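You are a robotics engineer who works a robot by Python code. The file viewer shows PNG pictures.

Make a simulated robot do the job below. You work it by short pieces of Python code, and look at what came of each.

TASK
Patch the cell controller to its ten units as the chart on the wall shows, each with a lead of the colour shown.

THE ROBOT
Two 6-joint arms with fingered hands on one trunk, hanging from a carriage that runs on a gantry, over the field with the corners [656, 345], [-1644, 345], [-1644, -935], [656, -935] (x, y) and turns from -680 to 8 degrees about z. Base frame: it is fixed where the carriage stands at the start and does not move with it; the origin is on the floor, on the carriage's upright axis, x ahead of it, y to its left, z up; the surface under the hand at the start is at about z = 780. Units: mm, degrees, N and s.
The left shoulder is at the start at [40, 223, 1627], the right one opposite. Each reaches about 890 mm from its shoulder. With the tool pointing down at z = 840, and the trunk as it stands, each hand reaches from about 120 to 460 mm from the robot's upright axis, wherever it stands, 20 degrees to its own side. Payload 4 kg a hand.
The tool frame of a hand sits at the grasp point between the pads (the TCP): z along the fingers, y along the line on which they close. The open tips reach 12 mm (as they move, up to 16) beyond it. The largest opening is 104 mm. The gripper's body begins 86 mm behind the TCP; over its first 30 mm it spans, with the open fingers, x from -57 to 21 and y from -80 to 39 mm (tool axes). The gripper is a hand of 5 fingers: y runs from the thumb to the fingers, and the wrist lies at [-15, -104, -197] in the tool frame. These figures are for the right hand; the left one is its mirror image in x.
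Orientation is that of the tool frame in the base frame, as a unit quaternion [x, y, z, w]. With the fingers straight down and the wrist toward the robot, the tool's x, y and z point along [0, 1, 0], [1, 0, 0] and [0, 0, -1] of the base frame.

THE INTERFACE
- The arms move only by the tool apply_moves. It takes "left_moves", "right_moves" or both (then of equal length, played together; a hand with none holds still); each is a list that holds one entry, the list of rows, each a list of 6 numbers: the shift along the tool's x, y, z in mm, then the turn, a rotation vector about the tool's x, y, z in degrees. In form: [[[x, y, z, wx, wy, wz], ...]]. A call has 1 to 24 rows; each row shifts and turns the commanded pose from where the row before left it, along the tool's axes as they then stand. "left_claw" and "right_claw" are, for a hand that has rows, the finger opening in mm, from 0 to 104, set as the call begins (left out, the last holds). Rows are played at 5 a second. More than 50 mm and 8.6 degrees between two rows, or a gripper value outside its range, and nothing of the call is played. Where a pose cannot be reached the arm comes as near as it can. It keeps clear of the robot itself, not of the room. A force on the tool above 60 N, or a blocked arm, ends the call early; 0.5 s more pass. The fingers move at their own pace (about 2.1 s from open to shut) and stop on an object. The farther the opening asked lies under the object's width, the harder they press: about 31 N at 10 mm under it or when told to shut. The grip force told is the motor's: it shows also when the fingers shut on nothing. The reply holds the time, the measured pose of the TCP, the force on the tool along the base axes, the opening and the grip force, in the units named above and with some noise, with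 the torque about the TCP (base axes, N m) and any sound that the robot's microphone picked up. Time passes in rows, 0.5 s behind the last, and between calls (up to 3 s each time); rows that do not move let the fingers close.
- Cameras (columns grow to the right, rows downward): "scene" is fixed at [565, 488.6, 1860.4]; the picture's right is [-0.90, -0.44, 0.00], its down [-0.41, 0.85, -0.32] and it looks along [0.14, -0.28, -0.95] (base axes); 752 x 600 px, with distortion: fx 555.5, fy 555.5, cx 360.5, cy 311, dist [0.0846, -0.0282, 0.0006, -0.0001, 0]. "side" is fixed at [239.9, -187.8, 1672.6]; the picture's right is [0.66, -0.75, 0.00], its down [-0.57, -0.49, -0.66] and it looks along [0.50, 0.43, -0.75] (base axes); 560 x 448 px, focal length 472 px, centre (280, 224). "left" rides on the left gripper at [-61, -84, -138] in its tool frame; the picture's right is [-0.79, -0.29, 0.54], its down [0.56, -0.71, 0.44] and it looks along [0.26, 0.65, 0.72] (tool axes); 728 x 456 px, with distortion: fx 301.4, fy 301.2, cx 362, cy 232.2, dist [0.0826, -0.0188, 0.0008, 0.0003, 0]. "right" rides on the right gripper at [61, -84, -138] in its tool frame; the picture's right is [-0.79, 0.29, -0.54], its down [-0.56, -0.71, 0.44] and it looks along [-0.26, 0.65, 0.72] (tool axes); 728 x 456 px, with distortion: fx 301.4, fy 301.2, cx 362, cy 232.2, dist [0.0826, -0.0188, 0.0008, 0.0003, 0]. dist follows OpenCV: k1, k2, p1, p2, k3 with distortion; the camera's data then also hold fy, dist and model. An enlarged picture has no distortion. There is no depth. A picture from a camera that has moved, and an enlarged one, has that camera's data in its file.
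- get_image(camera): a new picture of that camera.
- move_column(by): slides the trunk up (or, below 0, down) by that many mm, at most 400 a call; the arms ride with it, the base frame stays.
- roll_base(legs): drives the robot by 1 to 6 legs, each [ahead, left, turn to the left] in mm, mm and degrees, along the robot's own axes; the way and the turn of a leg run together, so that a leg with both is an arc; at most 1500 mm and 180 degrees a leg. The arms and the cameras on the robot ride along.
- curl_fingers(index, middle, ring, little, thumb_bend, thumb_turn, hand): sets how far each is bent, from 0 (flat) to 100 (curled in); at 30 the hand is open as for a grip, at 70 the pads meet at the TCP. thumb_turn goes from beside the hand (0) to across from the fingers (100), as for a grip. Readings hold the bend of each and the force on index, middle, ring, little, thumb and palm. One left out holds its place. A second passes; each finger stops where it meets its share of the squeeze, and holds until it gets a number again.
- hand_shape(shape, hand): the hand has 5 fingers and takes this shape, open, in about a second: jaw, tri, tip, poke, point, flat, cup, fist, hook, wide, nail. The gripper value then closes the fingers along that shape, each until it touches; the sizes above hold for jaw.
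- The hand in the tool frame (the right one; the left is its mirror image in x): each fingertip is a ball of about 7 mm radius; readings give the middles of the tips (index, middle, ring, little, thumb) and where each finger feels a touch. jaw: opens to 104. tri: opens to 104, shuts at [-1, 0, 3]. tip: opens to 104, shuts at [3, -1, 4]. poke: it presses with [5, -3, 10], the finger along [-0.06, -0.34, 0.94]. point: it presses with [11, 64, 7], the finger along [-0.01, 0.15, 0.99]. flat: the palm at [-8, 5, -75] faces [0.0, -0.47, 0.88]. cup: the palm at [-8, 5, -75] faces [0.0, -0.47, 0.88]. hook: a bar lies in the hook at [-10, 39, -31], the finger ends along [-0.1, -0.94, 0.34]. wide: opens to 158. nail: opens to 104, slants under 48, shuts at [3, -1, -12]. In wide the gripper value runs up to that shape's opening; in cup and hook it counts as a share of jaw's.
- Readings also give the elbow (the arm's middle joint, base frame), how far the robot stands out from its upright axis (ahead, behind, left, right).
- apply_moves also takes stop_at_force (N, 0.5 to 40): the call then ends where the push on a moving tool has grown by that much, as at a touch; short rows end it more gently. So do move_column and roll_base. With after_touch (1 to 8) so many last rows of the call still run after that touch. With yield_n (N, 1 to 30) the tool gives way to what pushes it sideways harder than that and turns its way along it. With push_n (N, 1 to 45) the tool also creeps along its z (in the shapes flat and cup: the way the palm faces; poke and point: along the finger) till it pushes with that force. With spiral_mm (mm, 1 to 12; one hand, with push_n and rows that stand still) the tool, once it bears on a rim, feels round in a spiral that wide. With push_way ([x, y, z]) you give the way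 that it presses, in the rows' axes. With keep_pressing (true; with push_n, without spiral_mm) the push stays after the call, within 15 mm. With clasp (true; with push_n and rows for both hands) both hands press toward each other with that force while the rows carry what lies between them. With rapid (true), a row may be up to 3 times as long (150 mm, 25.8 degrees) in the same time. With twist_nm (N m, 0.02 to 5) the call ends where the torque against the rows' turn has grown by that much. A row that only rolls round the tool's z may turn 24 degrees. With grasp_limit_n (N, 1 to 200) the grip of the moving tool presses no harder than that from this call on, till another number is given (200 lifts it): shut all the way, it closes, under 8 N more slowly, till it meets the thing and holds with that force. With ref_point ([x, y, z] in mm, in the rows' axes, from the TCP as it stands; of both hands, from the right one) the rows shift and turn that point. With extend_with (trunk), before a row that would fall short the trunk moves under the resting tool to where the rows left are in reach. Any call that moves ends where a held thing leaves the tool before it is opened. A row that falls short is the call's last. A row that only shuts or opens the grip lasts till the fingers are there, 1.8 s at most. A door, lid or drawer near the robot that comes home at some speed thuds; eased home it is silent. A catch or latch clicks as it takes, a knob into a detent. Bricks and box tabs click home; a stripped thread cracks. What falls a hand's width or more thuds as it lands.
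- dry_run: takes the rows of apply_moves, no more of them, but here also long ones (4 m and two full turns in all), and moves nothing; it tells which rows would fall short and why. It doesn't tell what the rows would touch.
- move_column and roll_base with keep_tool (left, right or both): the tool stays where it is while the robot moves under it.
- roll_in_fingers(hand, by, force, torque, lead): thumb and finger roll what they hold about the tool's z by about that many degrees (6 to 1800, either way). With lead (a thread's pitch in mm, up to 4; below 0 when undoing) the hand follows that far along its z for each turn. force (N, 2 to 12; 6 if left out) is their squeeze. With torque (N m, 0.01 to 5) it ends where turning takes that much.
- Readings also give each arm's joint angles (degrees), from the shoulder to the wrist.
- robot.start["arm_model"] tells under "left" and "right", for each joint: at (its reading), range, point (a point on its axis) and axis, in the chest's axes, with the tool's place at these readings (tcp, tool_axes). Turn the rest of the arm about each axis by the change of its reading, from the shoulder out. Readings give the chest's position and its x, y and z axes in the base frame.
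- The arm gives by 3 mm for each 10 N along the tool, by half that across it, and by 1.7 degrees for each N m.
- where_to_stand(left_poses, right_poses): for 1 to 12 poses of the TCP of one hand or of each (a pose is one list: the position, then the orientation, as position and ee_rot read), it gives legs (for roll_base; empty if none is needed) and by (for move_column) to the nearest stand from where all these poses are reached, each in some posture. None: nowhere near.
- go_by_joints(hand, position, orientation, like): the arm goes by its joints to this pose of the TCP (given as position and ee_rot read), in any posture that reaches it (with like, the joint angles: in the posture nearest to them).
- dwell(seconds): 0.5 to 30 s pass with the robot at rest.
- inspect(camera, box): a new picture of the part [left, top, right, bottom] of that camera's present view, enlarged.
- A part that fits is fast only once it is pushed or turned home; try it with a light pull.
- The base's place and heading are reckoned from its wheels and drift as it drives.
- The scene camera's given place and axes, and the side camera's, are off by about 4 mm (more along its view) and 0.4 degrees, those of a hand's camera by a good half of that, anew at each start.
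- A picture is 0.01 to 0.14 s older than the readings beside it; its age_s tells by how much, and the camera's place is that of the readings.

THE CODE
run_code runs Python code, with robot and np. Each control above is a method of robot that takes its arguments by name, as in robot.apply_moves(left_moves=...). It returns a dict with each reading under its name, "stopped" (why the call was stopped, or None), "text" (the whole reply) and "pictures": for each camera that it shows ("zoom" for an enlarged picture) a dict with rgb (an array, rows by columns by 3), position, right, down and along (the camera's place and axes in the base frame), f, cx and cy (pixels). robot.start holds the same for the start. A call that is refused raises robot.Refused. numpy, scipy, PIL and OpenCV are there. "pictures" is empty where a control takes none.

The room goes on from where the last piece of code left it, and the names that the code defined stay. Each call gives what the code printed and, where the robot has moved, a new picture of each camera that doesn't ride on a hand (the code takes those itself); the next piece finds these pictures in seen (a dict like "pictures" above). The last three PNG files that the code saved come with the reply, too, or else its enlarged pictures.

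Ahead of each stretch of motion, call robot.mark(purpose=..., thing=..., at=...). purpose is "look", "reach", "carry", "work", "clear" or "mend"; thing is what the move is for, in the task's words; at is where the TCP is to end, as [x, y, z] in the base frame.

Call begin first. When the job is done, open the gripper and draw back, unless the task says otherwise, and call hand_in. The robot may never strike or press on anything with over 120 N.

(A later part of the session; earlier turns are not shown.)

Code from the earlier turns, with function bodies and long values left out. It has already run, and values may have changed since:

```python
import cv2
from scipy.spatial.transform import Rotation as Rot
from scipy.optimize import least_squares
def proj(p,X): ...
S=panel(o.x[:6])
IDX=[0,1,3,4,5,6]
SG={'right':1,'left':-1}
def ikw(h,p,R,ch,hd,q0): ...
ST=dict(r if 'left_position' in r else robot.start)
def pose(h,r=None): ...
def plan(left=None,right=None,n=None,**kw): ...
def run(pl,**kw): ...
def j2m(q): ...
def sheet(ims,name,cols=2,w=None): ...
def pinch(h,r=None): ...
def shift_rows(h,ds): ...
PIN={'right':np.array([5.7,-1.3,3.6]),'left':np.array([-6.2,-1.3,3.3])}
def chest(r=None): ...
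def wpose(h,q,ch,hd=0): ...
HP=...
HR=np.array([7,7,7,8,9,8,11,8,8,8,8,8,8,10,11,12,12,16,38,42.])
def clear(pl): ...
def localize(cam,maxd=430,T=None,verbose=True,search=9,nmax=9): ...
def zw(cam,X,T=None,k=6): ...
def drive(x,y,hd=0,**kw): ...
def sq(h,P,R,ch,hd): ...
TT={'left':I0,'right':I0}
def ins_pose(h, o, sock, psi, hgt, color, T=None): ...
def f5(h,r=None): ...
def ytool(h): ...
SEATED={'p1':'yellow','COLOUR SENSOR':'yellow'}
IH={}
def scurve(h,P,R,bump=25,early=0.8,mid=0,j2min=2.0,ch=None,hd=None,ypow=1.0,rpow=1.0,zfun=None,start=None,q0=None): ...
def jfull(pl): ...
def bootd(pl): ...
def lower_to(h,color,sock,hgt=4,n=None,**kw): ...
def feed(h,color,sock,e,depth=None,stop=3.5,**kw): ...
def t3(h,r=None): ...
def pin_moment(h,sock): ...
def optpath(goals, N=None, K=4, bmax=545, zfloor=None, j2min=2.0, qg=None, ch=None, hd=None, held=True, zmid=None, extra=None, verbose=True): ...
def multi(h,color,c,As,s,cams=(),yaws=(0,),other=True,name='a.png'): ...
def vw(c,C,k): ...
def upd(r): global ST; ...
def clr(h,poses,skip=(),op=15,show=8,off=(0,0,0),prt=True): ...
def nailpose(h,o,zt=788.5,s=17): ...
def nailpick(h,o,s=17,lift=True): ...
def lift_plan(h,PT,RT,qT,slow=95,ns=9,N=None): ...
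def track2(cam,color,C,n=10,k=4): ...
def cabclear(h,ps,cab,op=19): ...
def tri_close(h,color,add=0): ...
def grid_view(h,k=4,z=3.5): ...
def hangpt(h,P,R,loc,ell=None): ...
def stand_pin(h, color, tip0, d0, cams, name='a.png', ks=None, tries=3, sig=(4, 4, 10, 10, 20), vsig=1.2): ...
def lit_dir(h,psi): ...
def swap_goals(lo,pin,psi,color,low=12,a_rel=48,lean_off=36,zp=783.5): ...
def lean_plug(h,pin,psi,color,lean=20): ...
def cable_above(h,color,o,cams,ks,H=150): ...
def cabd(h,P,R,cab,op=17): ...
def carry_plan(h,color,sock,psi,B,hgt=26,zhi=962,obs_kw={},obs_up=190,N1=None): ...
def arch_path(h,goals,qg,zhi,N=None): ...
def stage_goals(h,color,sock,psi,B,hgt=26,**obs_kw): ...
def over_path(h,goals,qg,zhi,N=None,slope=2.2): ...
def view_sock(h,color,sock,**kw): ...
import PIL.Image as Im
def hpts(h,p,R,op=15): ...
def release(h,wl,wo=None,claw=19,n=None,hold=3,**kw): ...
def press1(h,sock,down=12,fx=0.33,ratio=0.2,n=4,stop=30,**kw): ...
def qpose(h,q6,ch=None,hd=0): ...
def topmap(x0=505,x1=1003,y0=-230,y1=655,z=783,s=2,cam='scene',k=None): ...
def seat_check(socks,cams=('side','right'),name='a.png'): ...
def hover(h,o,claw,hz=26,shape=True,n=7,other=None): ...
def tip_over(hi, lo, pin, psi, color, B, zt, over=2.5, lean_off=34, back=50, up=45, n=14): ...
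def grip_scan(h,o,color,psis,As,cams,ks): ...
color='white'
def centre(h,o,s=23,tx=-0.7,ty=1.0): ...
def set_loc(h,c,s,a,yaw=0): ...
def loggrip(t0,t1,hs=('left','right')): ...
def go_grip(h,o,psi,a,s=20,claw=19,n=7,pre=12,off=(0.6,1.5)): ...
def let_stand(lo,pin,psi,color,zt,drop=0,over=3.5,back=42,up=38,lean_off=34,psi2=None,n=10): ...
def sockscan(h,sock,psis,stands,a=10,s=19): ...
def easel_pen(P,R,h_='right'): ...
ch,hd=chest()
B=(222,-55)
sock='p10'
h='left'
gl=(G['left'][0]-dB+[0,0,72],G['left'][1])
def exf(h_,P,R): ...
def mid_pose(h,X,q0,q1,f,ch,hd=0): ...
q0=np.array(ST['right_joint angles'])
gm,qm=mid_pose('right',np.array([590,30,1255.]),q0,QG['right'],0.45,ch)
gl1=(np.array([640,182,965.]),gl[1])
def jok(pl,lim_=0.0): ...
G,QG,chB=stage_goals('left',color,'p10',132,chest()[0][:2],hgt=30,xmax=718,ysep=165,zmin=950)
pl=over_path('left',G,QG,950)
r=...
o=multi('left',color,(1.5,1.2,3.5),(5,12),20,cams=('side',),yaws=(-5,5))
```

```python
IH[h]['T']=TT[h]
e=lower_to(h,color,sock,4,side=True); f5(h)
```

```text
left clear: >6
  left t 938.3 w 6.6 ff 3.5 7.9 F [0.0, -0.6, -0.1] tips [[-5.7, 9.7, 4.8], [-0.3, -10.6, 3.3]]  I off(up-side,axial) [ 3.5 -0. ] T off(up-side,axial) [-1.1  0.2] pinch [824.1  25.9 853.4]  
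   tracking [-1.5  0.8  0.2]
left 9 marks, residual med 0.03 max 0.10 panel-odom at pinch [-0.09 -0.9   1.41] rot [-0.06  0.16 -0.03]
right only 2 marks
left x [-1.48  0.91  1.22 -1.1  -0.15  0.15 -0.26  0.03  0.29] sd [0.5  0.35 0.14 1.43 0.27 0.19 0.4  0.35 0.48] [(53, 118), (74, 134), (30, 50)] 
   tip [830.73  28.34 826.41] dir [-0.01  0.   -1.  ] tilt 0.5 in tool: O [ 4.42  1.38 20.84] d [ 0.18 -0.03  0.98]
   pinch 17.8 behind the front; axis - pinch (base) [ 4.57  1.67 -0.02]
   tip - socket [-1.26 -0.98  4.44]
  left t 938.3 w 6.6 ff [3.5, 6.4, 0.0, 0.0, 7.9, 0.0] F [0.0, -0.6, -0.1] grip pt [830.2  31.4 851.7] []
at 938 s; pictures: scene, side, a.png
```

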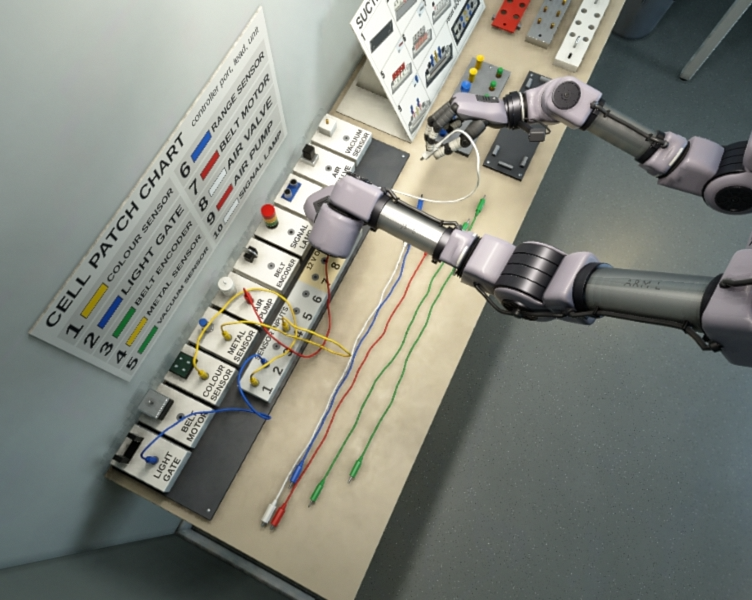

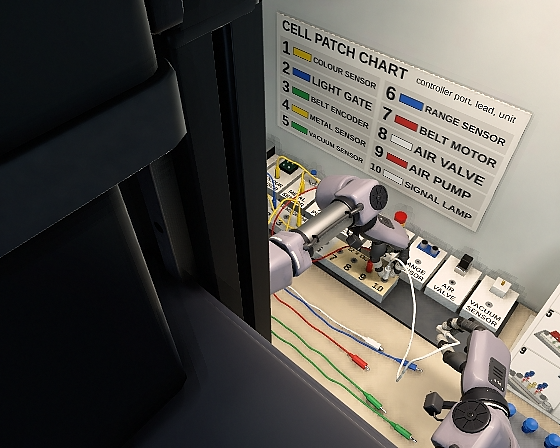

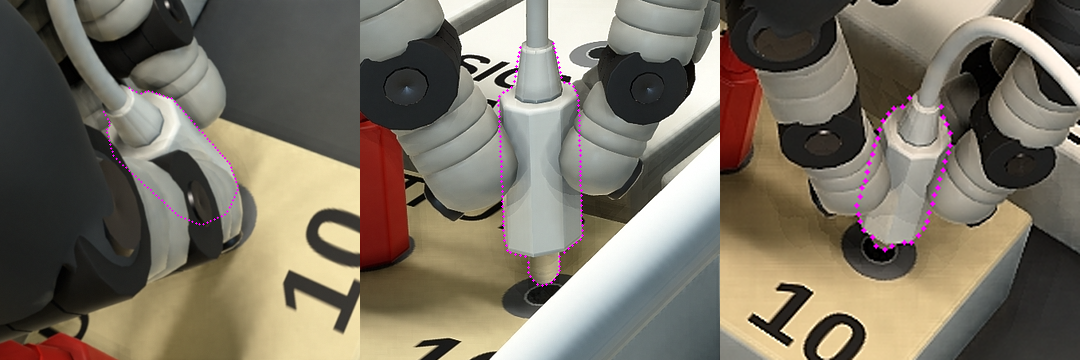

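```python
e=feed(h,color,sock,e,depth=5,stop=3,side=True); f5(h); t3(h)
```

```text
left t 940.1 w 6.5 ff 3.7 8.1 F [-0.6, 0.3, -0.1] tips [[-5.7, 9.7, 4.8], [-0.3, -10.6, 3.3]]  I off(up-side,axial) [3.3 0.1] T off(up-side,axial) [-0.5 -0.9] pinch [825.5  27.3 845.7] stopped in row 6 (left hand): the force on the tool changed by as much as was asked; the commanded pose now lies on the row's line, as far along as the tool got 
   moved [ 1.4  1.4 -7.7]
left 7 marks, residual med 0.03 max 0.06 panel-odom at pinch [-1.4   0.06  1.35] rot [0.08 0.15 0.07]
right 3 marks, residual med 0.02 max 0.03 panel-odom at pinch [ 0.61 -0.07  1.21] rot [ 0.03 -0.05 -0.03]
left x [-1.82  1.66  0.12 -0.38 -0.98 -0.46 -0.04 -0.3  -0.35] sd [0.55 0.36 0.14 1.38 0.25 0.2  0.4  0.35 0.51] [(61, 117), (73, 136), (30, 51)] 
   tip [831.71  29.03 819.83] dir [-0.03 -0.   -1.  ] tilt 1.5 in tool: O [ 3.65  2.93 19.17] d [ 0.16 -0.03  0.99]
   pinch 15.9 behind the front; axis - pinch (base) [ 5.66  0.44 -0.13]
   tip - socket [-0.28 -0.29 -2.14]
  left t 940.1 w 6.5 ff [3.7, 6.5, 0.0, 0.0, 8.1, 0.1] F [-0.6, 0.3, -0.1] grip pt [831.6  32.8 844. ] ["stopped in row 6 (left hand): the force on the tool changed by as much as was asked; the commanded pose now lies on the row's line, as far along as the tool got"]
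   tips [[-5.7, 9.7, 4.8], [10.9, 9.1, 2.5], [-0.3, -10.6, 3.3]] touch [[-2.9, 6.2, 3.0], [7.2, 4.1, 5.3], [-1.2, -4.6, 3.0]] tq [0.01, 0.02, 0.01]
at 940 s; pictures: scene, side, a.png
```

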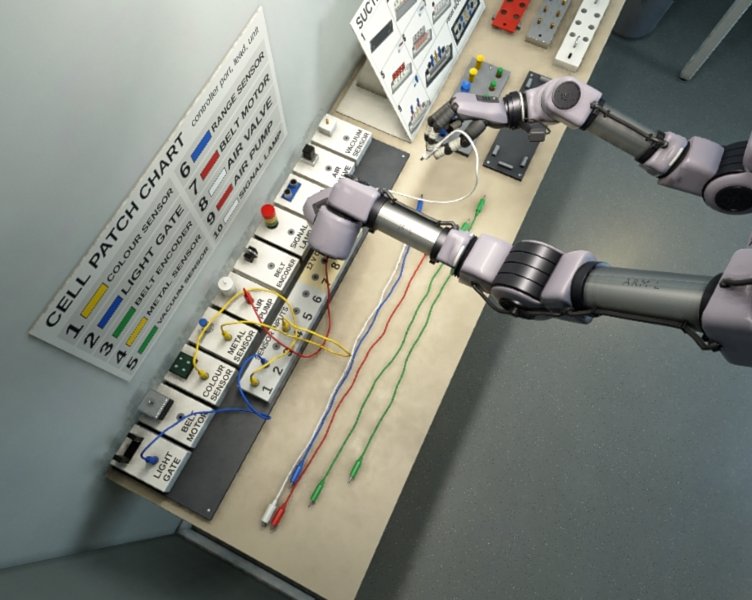

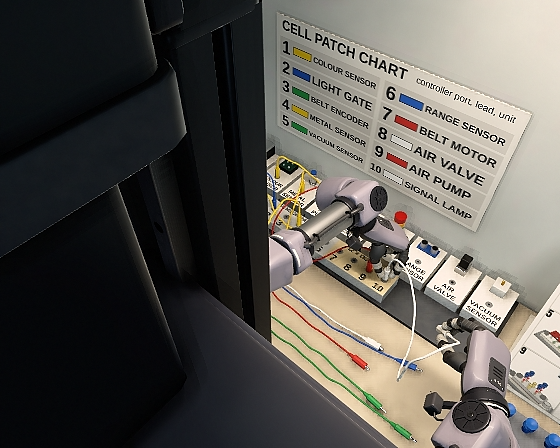

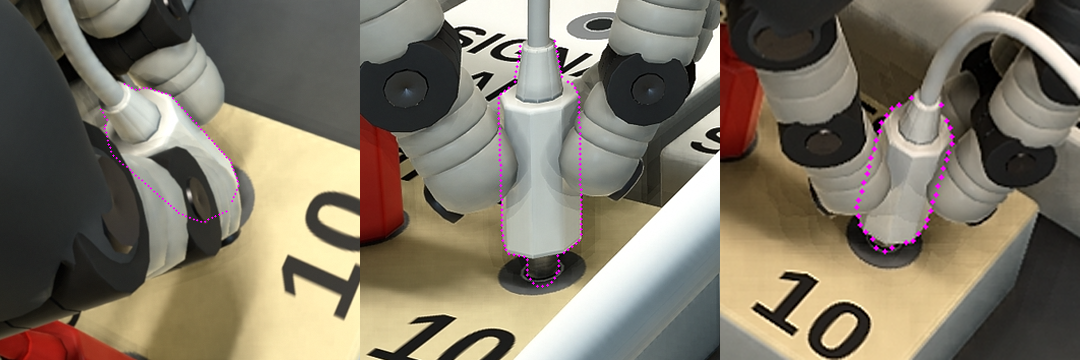

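```python
robot.mark(purpose='work',thing='press white plug home in port 10',at=[float(v) for v in pose(h)[0]-[0,0,8]])
r=upd(robot.curl_fingers(hand=h,index=71.0,middle=71.3,thumb_bend=71.0,thumb_turn=100)); f5(h); t3(h)
print(press1(h,sock,7,fx=0.25,ratio=0.15,n=3,stop=20))
e=view_sock(h,color,sock,side=True)
```

```text
left t 941.1 w 5.0 ff [10.3, 14.8, 0.0, 0.0, 20.5, 0.1] F [2.0, 1.4, 0.6] grip pt [832.4  30.9 846.1] []
   tips [[-6.1, 8.0, 4.0], [9.6, 7.7, 4.1], [-0.2, -11.4, 4.3]] touch [[-2.9, 5.4, 4.1], [6.9, 5.0, 7.8], [0.5, -6.1, 3.7]] tq [0.0, -0.04, -0.03]
  left t 942.2 w 4.9 ff [12.5, 9.2, 0.0, 0.0, 16.4, 0.0] F [-0.5, -0.9, 8.1] grip pt [832.3  32.9 840.4] []
   tips [[-5.6, 6.9, 3.9], [9.5, 7.3, 3.2], [-0.3, -11.7, 4.3]] touch [[-3.1, 4.6, 4.3], [6.8, 4.0, 8.6], [0.8, -7.0, 4.1]] tq [-0.01, 0.0, 0.03]
   side [0.3 0.3 0. ]
False
left 7 marks, residual med 0.04 max 0.07 panel-odom at pinch [-0.44 -0.85  0.26] rot [0.2  0.16 0.01]
right 4 marks, residual med 0.05 max 0.13 panel-odom at pinch [ 1.43 -0.86  0.17] rot [0.14 0.07 0.26]
left x [-1.32 -2.13 -1.7  -1.34 -5.41  1.5  -0.18  0.2   0.04] sd [0.61 0.39 0.16 1.41 0.31 0.2  0.42 0.41 0.54] [(48, 120), (71, 138), (10, 53)] 
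   tip [831.88  29.14 817.04] dir [-0.07 -0.09 -0.99] tilt 6.3 in tool: O [ 3.55  1.3  17.7 ] d [ 0.07 -0.01  1.  ]
   pinch 14.0 behind the front; axis - pinch (base) [ 6.56  1.54 -0.55]
   tip - socket [-0.11 -0.18 -4.94]
at 944 s; pictures: scene, side, a.png
```

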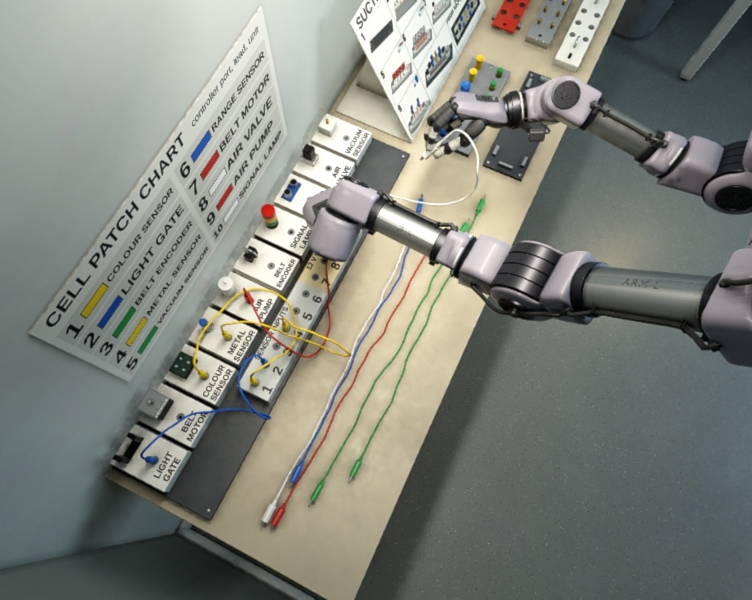

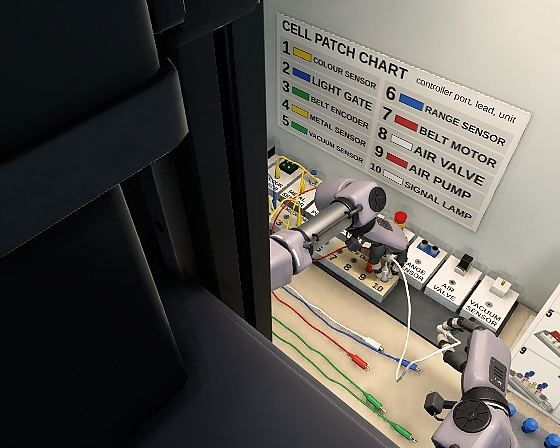

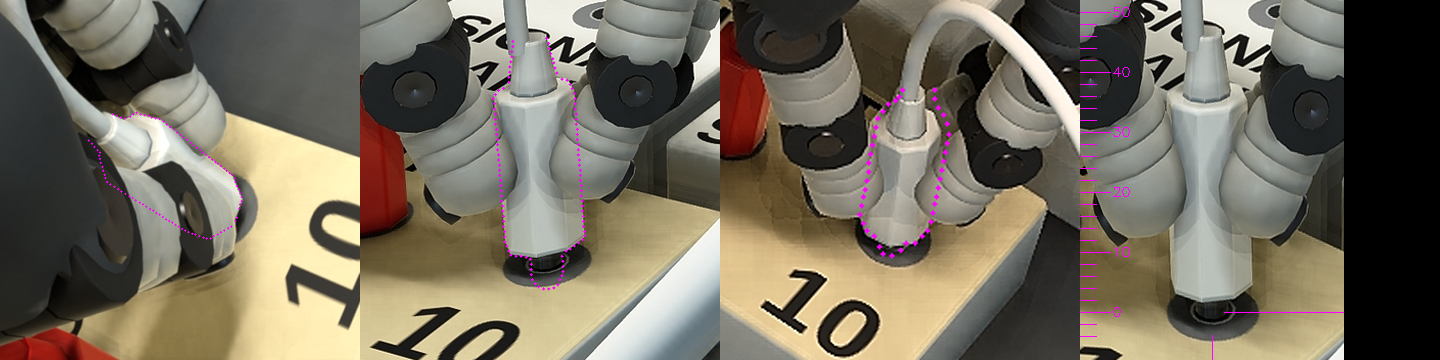

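```python
sn=press1(h,sock,7.5,fx=0.28,ratio=0.08,n=3,stop=14); print(sn)
e=view_sock(h,color,sock,side=True)
```

```text
left t 944.7 w 4.9 ff [13.5, 13.4, 0.0, 0.0, 20.0, 0.0] F [0.9, -1.8, 15.4] grip pt [834.1  33.9 839.9] []
   tips [[-5.6, 6.9, 3.9], [9.9, 6.6, 4.2], [-0.3, -11.7, 4.3]] touch [[-3.9, 4.1, 5.1], [6.2, 3.5, 8.9], [0.9, -7.0, 3.8]] tq [0.02, -0.03, 0.01]
   side [-0.3  2.3  0. ]
False
left 9 marks, residual med 0.07 max 0.12 panel-odom at pinch [ 0.1  -0.34  2.86] rot [ 0.11  0.23 -0.06]
right 4 marks, residual med 0.01 max 0.03 panel-odom at pinch [ 0.97 -0.28  0.18] rot [0.05 0.03 0.06]
left x [ 2.68 -0.95  2.22 -0.91 -0.56 -0.38 -0.1   0.02 -0.04] sd [0.59 0.38 0.2  1.45 0.3  0.21 0.4  0.37 0.53] [(49, 122), (66, 140), (33, 55)] 
   tip [831.68  29.   816.64] dir [-0.07 -0.1  -0.99] tilt 6.9 in tool: O [ 1.35  0.21 20.53] d [ 0.06 -0.02  1.  ]
   pinch 16.6 behind the front; axis - pinch (base) [ 4.37  0.53 -0.35]
   tip - socket [-0.31 -0.32 -5.33]
at 945 s; pictures: scene, side, a.png
```

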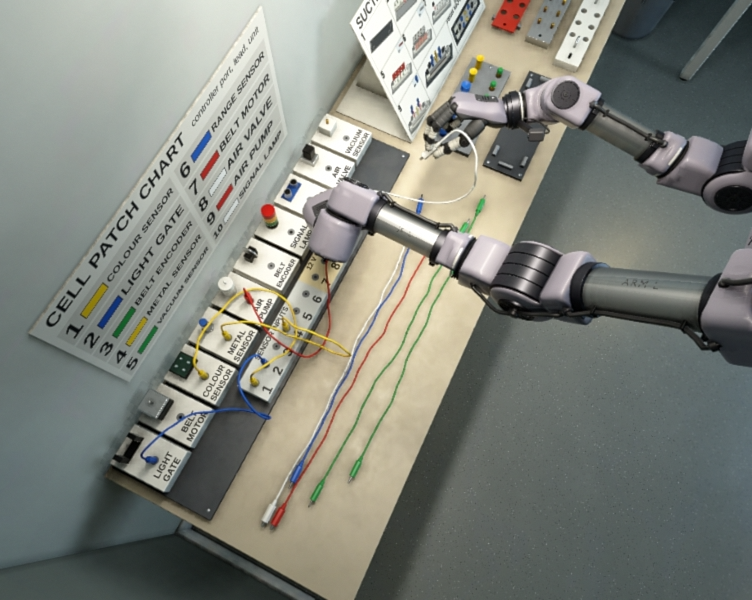

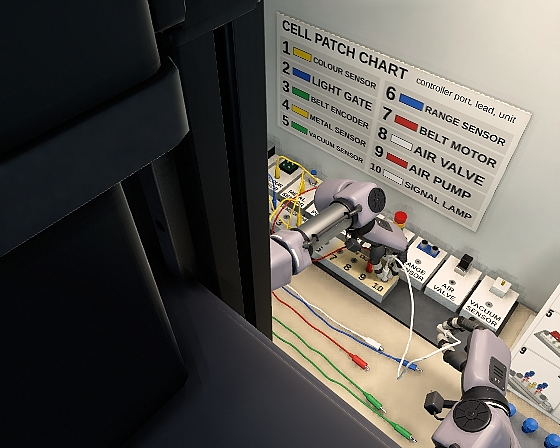

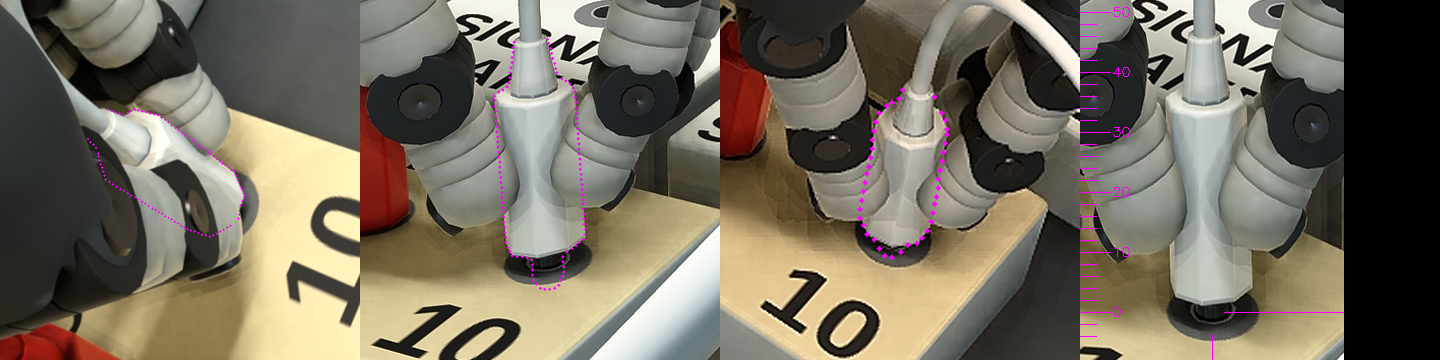

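```python
r=upd(robot.apply_moves(left_moves=shift_rows(h,[[-0.9,-1.3,-0.3]]*3),stop_at_force=12)); f5(h); t3(h); print(pin_moment(h,sock))
e=view_sock(h,color,sock,side=True)
```

```text
left t 946.0 w 5.0 ff [11.8, 14.4, 0.0, 0.0, 12.5, 0.1] F [6.6, -1.8, 5.5] grip pt [831.1  30.2 834.9] ['heard: snap']
   tips [[-6.2, 5.3, 4.3], [10.2, 7.9, 3.0], [1.5, -12.8, 2.6]] touch [[-3.1, 4.3, 2.8], [6.3, 5.4, 9.5], [1.0, -6.8, 2.9]] tq [-0.04, -0.18, -0.03]
(array([ -6.44, -22.7 ]), array([ 1.14, -0.32,  0.  ]))
left 10 marks, residual med 0.05 max 0.13 panel-odom at pinch [-0.62 -0.56  1.53] rot [ 0.01  0.3  -0.08]
right only 2 marks
left x [-2.15  1.18 -1.72  1.49  7.26 -1.57  0.42  0.36 -0.02] sd [0.53 0.39 0.2  1.45 0.22 0.22 0.4  0.37 0.5 ] [(53, 117), (59, 132), (28, 48)] 
   tip [832.38  29.28 812.09] dir [-0.01  0.02 -1.  ] tilt 1.2 in tool: O [ 5.09  0.89 18.02] d [ 0.18 -0.05  0.98]
   pinch 15.5 behind the front; axis - pinch (base) [ 7.09 -0.1  -0.01]
   tip - socket [ 0.39 -0.04 -9.89]
at 947 s; pictures: scene, side, a.png
```

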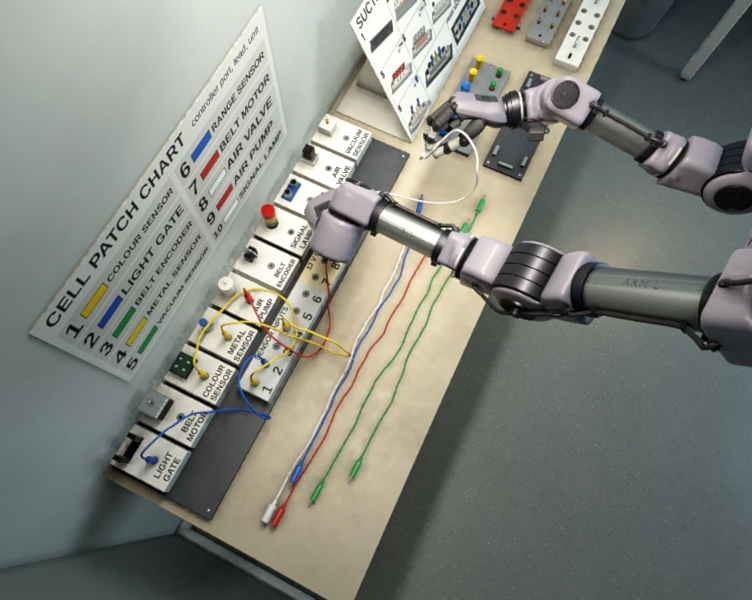

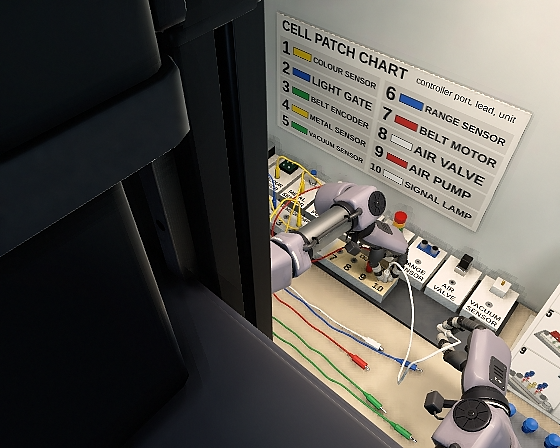

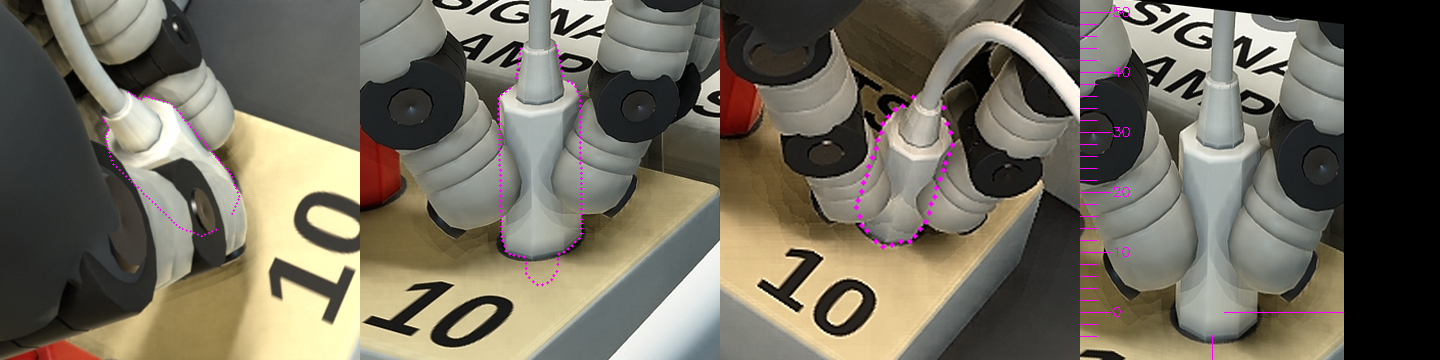

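```python
def pull2(h,color,sock,n=4,ku=0.7,tgt=2.5):
    F=np.array(ST[h+'_force']); f=F[2]+tgt; F[2]=0; tot=np.array([0,0,ku*f])+ytool(h)*0.1*f+np.array([0.15*f,0,0])+F*0.55
    robot.mark(purpose='work',thing='light pull on %s plug in %s'%(color,sock),at=[float(v) for v in pose(h)[0]+[0,0,2]])
    r=upd(robot.apply_moves(**{h+'_moves':shift_rows(h,[tot/n]*n)})); f5(h); return r[h+'_force'][2]
print(pull2(h,color,sock))
p,R=pose(h); T=TT[h]; W=lambda l:T[0]@(p+R@np.array(l,float))+T[1]
v=zw('right',W((0,10,-30)),TT['right'],3.2)
s_=5; Yg,Zg=np.meshgrid(np.arange(-70,80,1/s_),np.arange(-110,25,1/s_)); Pp=(T[0]@(p[:,None]+R@np.stack([np.full(Yg.size,-8.0),Yg.ravel(),Zg.ravel()]))).T+T[1]; uv=proj(v,Pp)
im=cv2.remap(v['rgb'],uv[:,0].reshape(Yg.shape).astype(np.float32),uv[:,1].reshape(Yg.shape).astype(np.float32),cv2.INTER_CUBIC)
for y in range(-70,80,10): cv2.line(im,((y+70)*s_,0),((y+70)*s_,im.shape[0]),(255,0,255),1); cv2.putText(im,str(y),((y+70)*s_+2,12),0,0.4,(255,255,0),1)
for z in range(-110,25,10): cv2.line(im,(0,(z+110)*s_),(im.shape[1],(z+110)*s_),(255,0,255),1); cv2.putText(im,str(z),(2,(z+110)*s_+12),0,0.4,(255,255,0),1)
Im.fromarray(im).save('c.png'); print(R.T@(v['position']-p)); t3(h)
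```

```text
left t 947.7 w 4.9 ff [13.3, 14.1, 0.0, 0.0, 18.3, 0.0] F [3.4, 2.9, -2.1] grip pt [831.2  30.7 835.1] []
-2.1
[-354.79  -45.81 -131.66]
   tips [[-5.9, 8.2, 3.8], [9.9, 8.9, 3.8], [-1.9, -10.0, 3.0]] touch [[-2.4, 5.9, 4.6], [6.5, 5.8, 9.3], [-1.4, -6.2, 3.0]] tq [0.01, -0.11, -0.02]
at 948 s; pictures: scene, side, c.png
```

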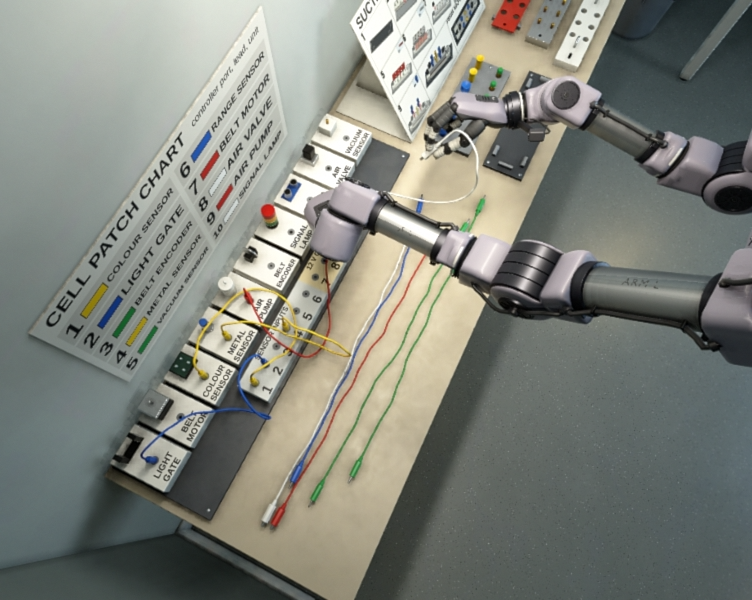

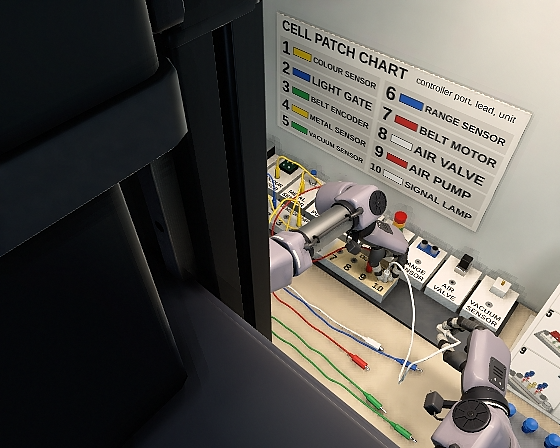

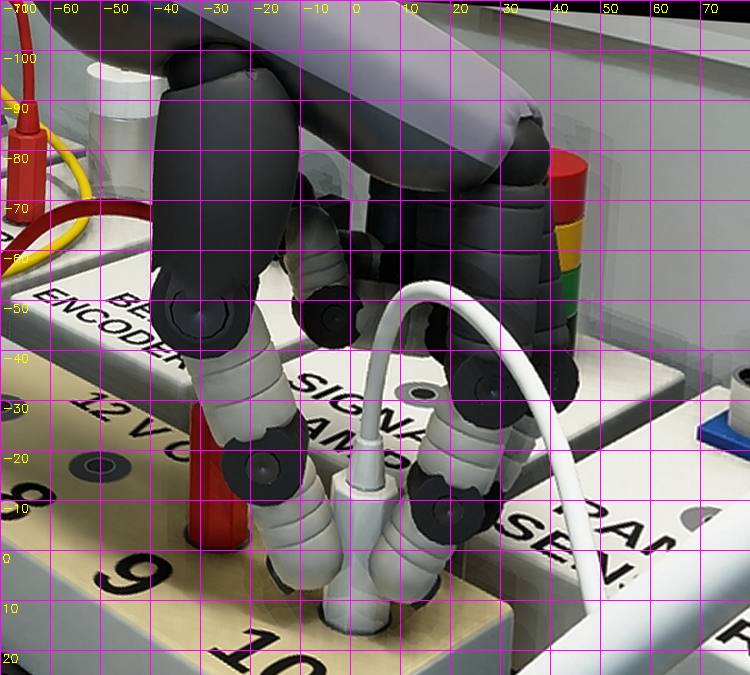

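```python
SEATED['p10']='white'
HP[3]=[9,21,-8.5]; HP[4]=[10,29,-33]; HP[11]=[-10,41,-28]; HP[12]=[-10,30,-7]; HR[11]=9; HP[14]=[12,30,-78]; HP[5]=[2,-19,-17]; HP[6]=[2,-32,-48]
sockscan('right','SIGNAL LAMP',(40,46,52,58),[(300,345),(285,345)],a=7)
B=(298,345); G,QG,chB=stage_goals('right',color,'SIGNAL LAMP',46,B,hgt=30,xmax=830,zmin=960)
ch,hd=chest(); dB=chB-ch
q=np.array(ST['right_joint angles']); p,R=pose('right')
for f in np.linspace(0,1,5): q,e,m=ikw('right',p,R,ch+dB*f,0,q); print(q[IDX].round(0),round(e,1),round(j2m(q),1))
print(G['left'][0]-dB)
```

```text
right SIGNAL LAMP 40 cLAMP/iPIP 6  (300,345):j5/e50/w-53 (285,345):j7/e44/w-51
right SIGNAL LAMP 46 cLAMP/iPIP 3  (300,345):j5/e53/w-50 (285,345):j7/e47/w-49
right SIGNAL LAMP 52 cLAMP/iPIP 1  (300,345):j6/e55/w-48 (285,345):j7/e50/w-47
right SIGNAL LAMP 58 cLAMP/iPIP -2  (300,345):j7/e58/w-47 (285,345):j8/e53/w-45
right SIGNAL LAMP [925.  90. 882.] [ 24  -7  63 -35 -57  59] e0 j6 seated [ 25  -7  52 -38 -49  66] e0 j7
observer left [  9.  -8.  90.  63. -58. -35.] pinch [831. 334. 960.] cam [ 718.  440. 1039.] wrist [ 772.  489. 1009.] uv [466. 290.] dist 455 pin dir [ 0.38 -0.34 -0.86] cost 2.6
[ -9.  -8. 108.  49. -39. -25.] 0.0 3.0
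[-13.  13. 110.  65. -32. -21.] 0.0 23.7
[-17.  36. 106. 100. -22. -35.] 0.0 47.2
[-18.  54.  90. 150. -30. -71.] 0.0 64.5
[-14.  59.  70. 160. -48. -78.] 0.0 69.7
[755.42 -68.69 959.92]
at 948 s; pictures: none, as the robot has not moved
```

```python
G,QG,chB=stage_goals('right',color,'SIGNAL LAMP',42,B,hgt=30,xmax=830,zmin=960)
gr=(np.array([650,-310,1060.]),G['right'][1]); print(sq('right',*gr,ch,0))
gl=(np.array([735,95,968.]),G['left'][1]); print(sq('left',*gl,ch,0))
P=pinch('left'); R=pose('left')[1]
wl=[(P+[0,0,14],R),(P+[0,0,45],R),(P+[-3,3,88],R)]; wl+=scurve('left',*gl,bump=12,start=wl[-1])[2:]
wr=[(p+R_@PIN['right'],R_) for p,R_ in optpath({'right':gr},qg={'right':QG['right']},held=False,zmid={'right':950})['right']]
pl=release('left',wl,wr,n=14); jfull(pl); clear(pl); clr('left',pl['left'],op=18,skip=('p10',)); clr('right',pl['right'],op=11,show=50); jok(pl)
print([(p+R@PIN['right']).round(0).astype(int).tolist() for p,R in pl['right']][::2]); print([(p+R@PIN['left']).round(0).astype(int).tolist() for p,R in pl['left']][::2])
```

```text
right SIGNAL LAMP [926.  89. 882.] [ 25  -8  61 -38 -59  64] e0 j5 seated [ 26  -7  50 -41 -51  71] e0 j7
observer left [  9.  -8.  90.  63. -58. -35.] pinch [831. 334. 960.] cam [ 718.  440. 1039.] wrist [ 772.  489. 1009.] uv [466. 290.] dist 455 pin dir [ 0.38 -0.34 -0.86] cost 2.6
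[  4 -23 126 -43 -90  29] e4 j-11
[  6  18  93  89 -58 -35] e0 j29
  left 17 rows; end q [  6.  18.  93.  89. -57. -35.] j2 margin 6.6 err 0.0 min|q6| 57 max joint step 8 row max 26 mm 4.7 deg
  right 17 rows; end q [  4. -23. 126. -42. -90.  29.] j2 margin -11.4 err 4.7 min|q6| 40 max joint step 9 row max 18 mm 4.5 deg
  left lowest 829 lowest over panel 829 max x 897 y -2..336
  right lowest 940 lowest over panel 9999 max x 753 y -379..-134
  hands apart 184; pinch distance max 436
   left clear: ctrl/itip 7 @0
   right clear: easel/mPIP 27 @4
  ** path not reachable
[[716, -141, 953], [706, -169, 969], [698, -193, 984], [689, -217, 998], [680, -242, 1013], [673, -262, 1026], [664, -280, 1038], [656, -300, 1051], [650, -310, 1060]]
[[825, 25, 837], [825, 25, 837], [825, 25, 874], [822, 28, 924], [804, 42, 943], [786, 56, 955], [767, 70, 962], [749, 84, 966], [735, 95, 968]]
at 948 s; pictures: none, as the robot has not moved
```

```python
gm,qm=mid_pose('right',np.array([645,-285,1050.]),np.array(ST['right_joint angles']),QG['right'],0.5,ch); print(gm[0],qm[IDX].round(0),j2m(qm),'index side',gm[1][:,0].round(2),'z',gm[1][:,2].round(2))
wr=[(p+R_@PIN['right'],R_) for p,R_ in optpath({'right':gm},qg={'right':qm},held=False,zmid={'right':950})['right']]
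pl=release('left',wl,wr,n=14); jfull(pl); clear(pl); c=clr('right',pl['right'],op=11,show=50)
if jok(pl) and c[0]>20:
    robot.mark(purpose='clear',thing='white plug in port 10',at=[float(v) for v in pl['left'][-1][0]])
    r=run(pl,left_claw=22); f5('left'); f5('right')
```

```text
[ 645.04 -284.99 1049.98] [-22.  -2. 138.   6. -49.  19.] 8.191713427186581 index side [0.11 0.9  0.42] z [ 0.5   0.32 -0.81]
  left 17 rows; end q [  6.  18.  93.  89. -57. -35.] j2 margin 6.6 err 0.0 min|q6| 57 max joint step 8 row max 26 mm 4.7 deg
  right 17 rows; end q [-22.  -3. 138.   6. -49.  19.] j2 margin 2.9 err 0.0 min|q6| 39 max joint step 3 row max 12 mm 1.8 deg
  left lowest 829 lowest over panel 829 max x 897 y -2..336
  right lowest 939 lowest over panel 9999 max x 753 y -379..-131
  hands apart 181; pinch distance max 412
   right clear: easel/lMCP 30 @0
  left t 951.6 w 21.7 ff [0.0, 0.0, 0.0, 0.0, 0.0, 0.0] F [-0.6, 0.8, 0.0] grip pt [739.7  95.6 963.7] []
  right t 951.6 w 6.9 ff [3.3, 2.9, 0.0, 0.0, 4.6, 0.0] F [0.0, 0.1, -1.8] grip pt [ 642.3 -294.7 1047.4] []
at 952 s; pictures: scene, side
```

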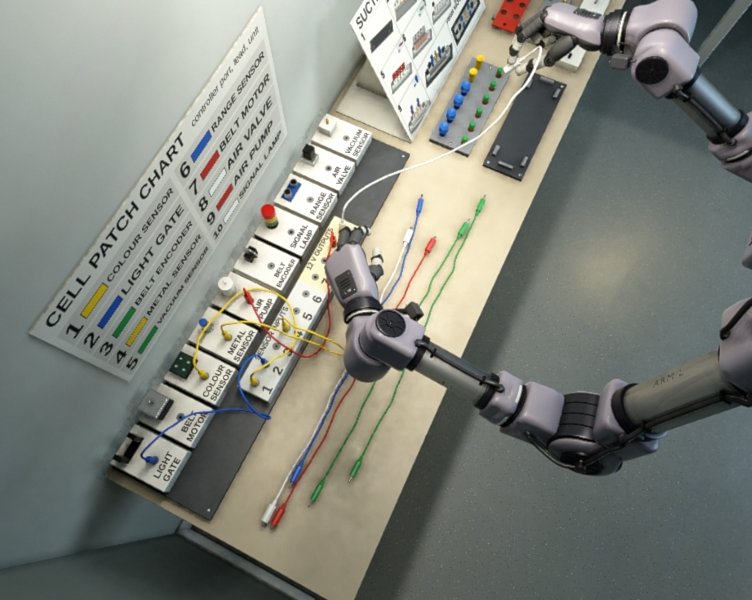

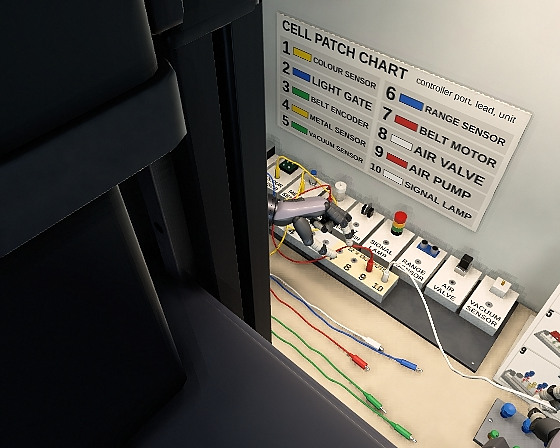

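```python
robot.mark(purpose='carry',thing='white plug to SIGNAL LAMP',at=[float(v) for v in G['right'][0]])
r=drive(298,215); f5('right'); ch,hd=chest()
Pg,Rg_=ins_pose('right',IH['right'],'SIGNAL LAMP',72,135,color); dB=np.array([298,345,ch[2]])-ch
gr=(Pg-dB,Rg_); gl=(G['left'][0]-dB+[0,60,5],G['left'][1]); print(sq('right',*gr,ch,0),gr[0],gl[0])
pl=optpath({'right':gr},held=False,zmid={'right':985}); jfull(pl); clr('right',pl['right'],op=11,show=50)
print([(p+R@PIN['right']).round(0).astype(int).tolist() for p,R in pl['right']][::2])
if jok(pl):
    r=run(pl); f5('right'); r=drive(298,345); f5('right')
C=S['SIGNAL LAMP']+[-40,-20,60]
TT['left']=localize('left',T=TT['left']) or TT['left']
sheet([vw('scene',C,3.5)['rgb'],vw('side',C,2.5)['rgb']],'c.png',2)
```

```text
right t 953.8 w 6.9 ff [3.1, 2.8, 0.1, 0.0, 4.5, 0.0] F [-0.2, -0.1, 0.5] grip pt [ 718.4  -25.1 1046.9] []
[ 24  -3  87 -10 -72  20] e0 j10 [920.9  -44.29 987.07] [829.82 259.01 964.92]
  right 7 rows; end q [ 24.  -3.  87. -10. -72.  20.] j2 margin 7.8 err 0.0 min|q6| 52 max joint step 11 row max 36 mm 5.5 deg
   right clear: wall/mPIP 40 @6
[[735, -20, 1044], [803, -29, 1024], [870, -38, 1003], [921, -44, 987]]
  right t 956.0 w 6.8 ff [3.2, 2.8, 0.0, 0.0, 4.4, 0.0] F [0.3, 0.0, 0.2] grip pt [918.6 -50.9 985.1] []
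  right t 957.7 w 6.8 ff [3.2, 2.9, 0.0, 0.0, 4.4, 0.0] F [-0.1, -0.2, -0.2] grip pt [920.   80.5 985.5] []
left 13 marks, residual med 0.12 max 0.35 panel-odom at pinch [0.52 0.15 0.26] rot [-0.16  0.08  0.  ]
at 959 s; pictures: scene, side, c.png
```

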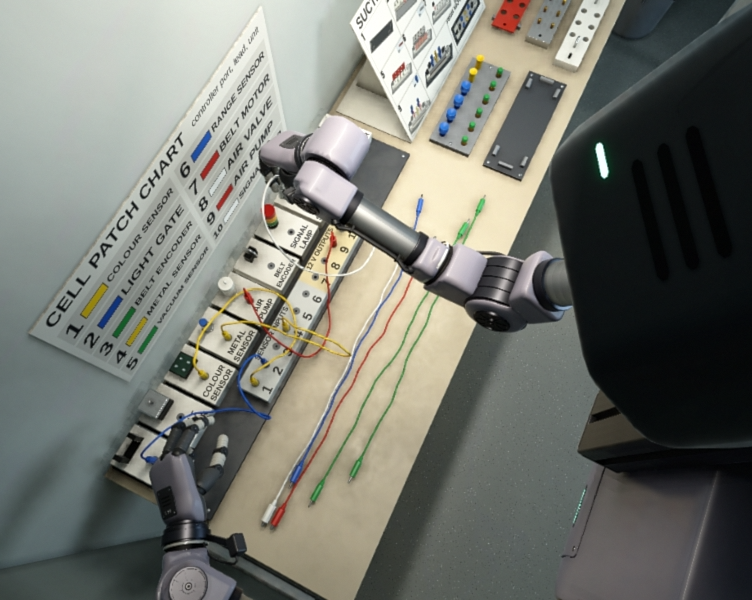

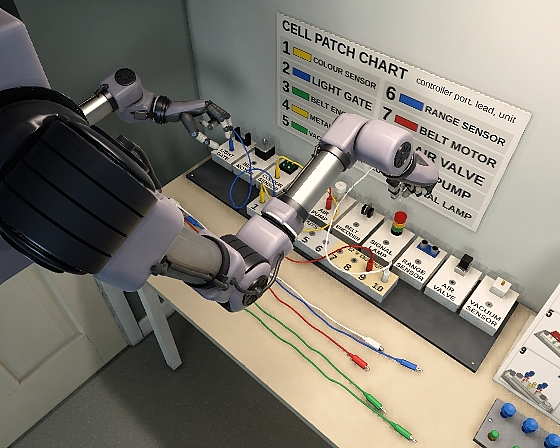

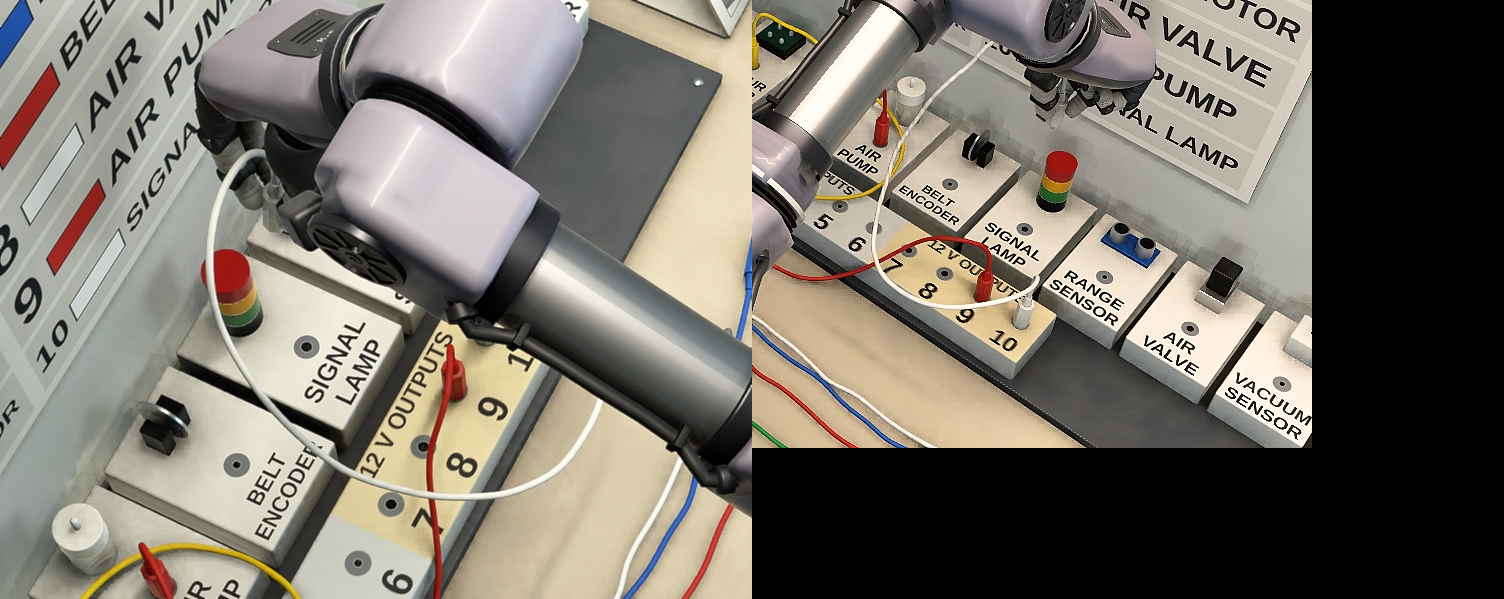

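```python
h='right'; sock='SIGNAL LAMP'
TT['right']=localize('right',T=TT['right']) or TT['right']
G,QG,chB=stage_goals('right',color,sock,44,chest()[0][:2],hgt=36,xmax=815,zmin=962)
pl=plan(right=[(G['right'][0]+[-3,0,32],Rot.from_matrix(G['right'][1]).as_matrix()),G['right']],left=scurve('left',*G['left'],bump=6),n=10); jfull(pl); clear(pl); clr('right',pl['right'],op=11,show=20)
robot.mark(purpose='carry',thing='white plug to SIGNAL LAMP',at=[float(v) for v in pl['right'][-1][0]])
if jok(pl): r=run(pl); f5('right')
for h_ in SG: TT[h_]=localize(h_,T=TT[h_]) or TT[h_]
o=multi('right',color,(-1.2,1.0,3.5),(2,10),19,cams=('side','scene'),yaws=(-6,4)); print(o['tip']-S[sock])
```

```text
right 16 marks, residual med 0.02 max 0.05 panel-odom at pinch [ 0.4  -0.82 -0.4 ] rot [ 0.21 -0.02 -0.  ]
right SIGNAL LAMP [926.  90. 889.] [ 24  -8  63 -37 -59  61] e0 j5 seated [ 26  -7  50 -41 -50  69] e0 j7
observer left [  5.  -9.  94.  62. -57. -35.] pinch [816. 336. 962.] cam [ 698.  438. 1040.] wrist [ 752.  489. 1011.] uv [465. 289.] dist 463 pin dir [ 0.41 -0.32 -0.86] cost 2.8
  left 10 rows; end q [  5.  -9.  95.  62. -57. -35.] j2 margin 3.0 err 0.0 min|q6| 57 max joint step 3 row max 17 mm 0.2 deg
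  right 10 rows; end q [ 24.  -9.  63. -37. -59.  61.] j2 margin 4.0 err 0.0 min|q6| 59 max joint step 6 row max 19 mm 3.8 deg
  left lowest 948 lowest over panel 948 max x 867 y 325..723
  right lowest 881 lowest over panel 881 max x 963 y 10..202
  hands apart 148; pinch distance max 421
   right clear: cLAMP/iDIP 10 @9
  right t 961.2 w 6.8 ff [3.3, 2.9, 0.1, 0.1, 4.4, 0.0] F [0.0, 0.4, -0.4] grip pt [920.1  84.6 886.6] []
right 7 marks, residual med 0.03 max 0.05 panel-odom at pinch [-0.53 -2.5  -1.06] rot [ 0.26 -0.13 -0.06]
left 11 marks, residual med 0.03 max 0.21 panel-odom at pinch [-0.86 -0.71  1.01] rot [ 0.09  0.1  -0.13]
right x [-0.21 -0.89 -1.58  1.31 -0.95  1.73 -0.15  0.3  -0.22] sd [0.58 0.33 0.22 1.74 0.28 0.39 0.26 0.39 0.58] [(62, 118), (53, 108), (25, 47), (4, 45)] 
   tip [925.11  83.31 857.52] dir [ 0.12 -0.02 -0.99] tilt 7.1 in tool: O [-0.56  1.27 22.31] d [-0.05  0.07  1.  ]
   a=3 yaw 4 tips behind front [19.  17.6 19.1] tips off axis [  5.2 -10.4   0. ]
[ 2.06  0.16 35.33]
at 961 s; pictures: scene, side, a.png
```

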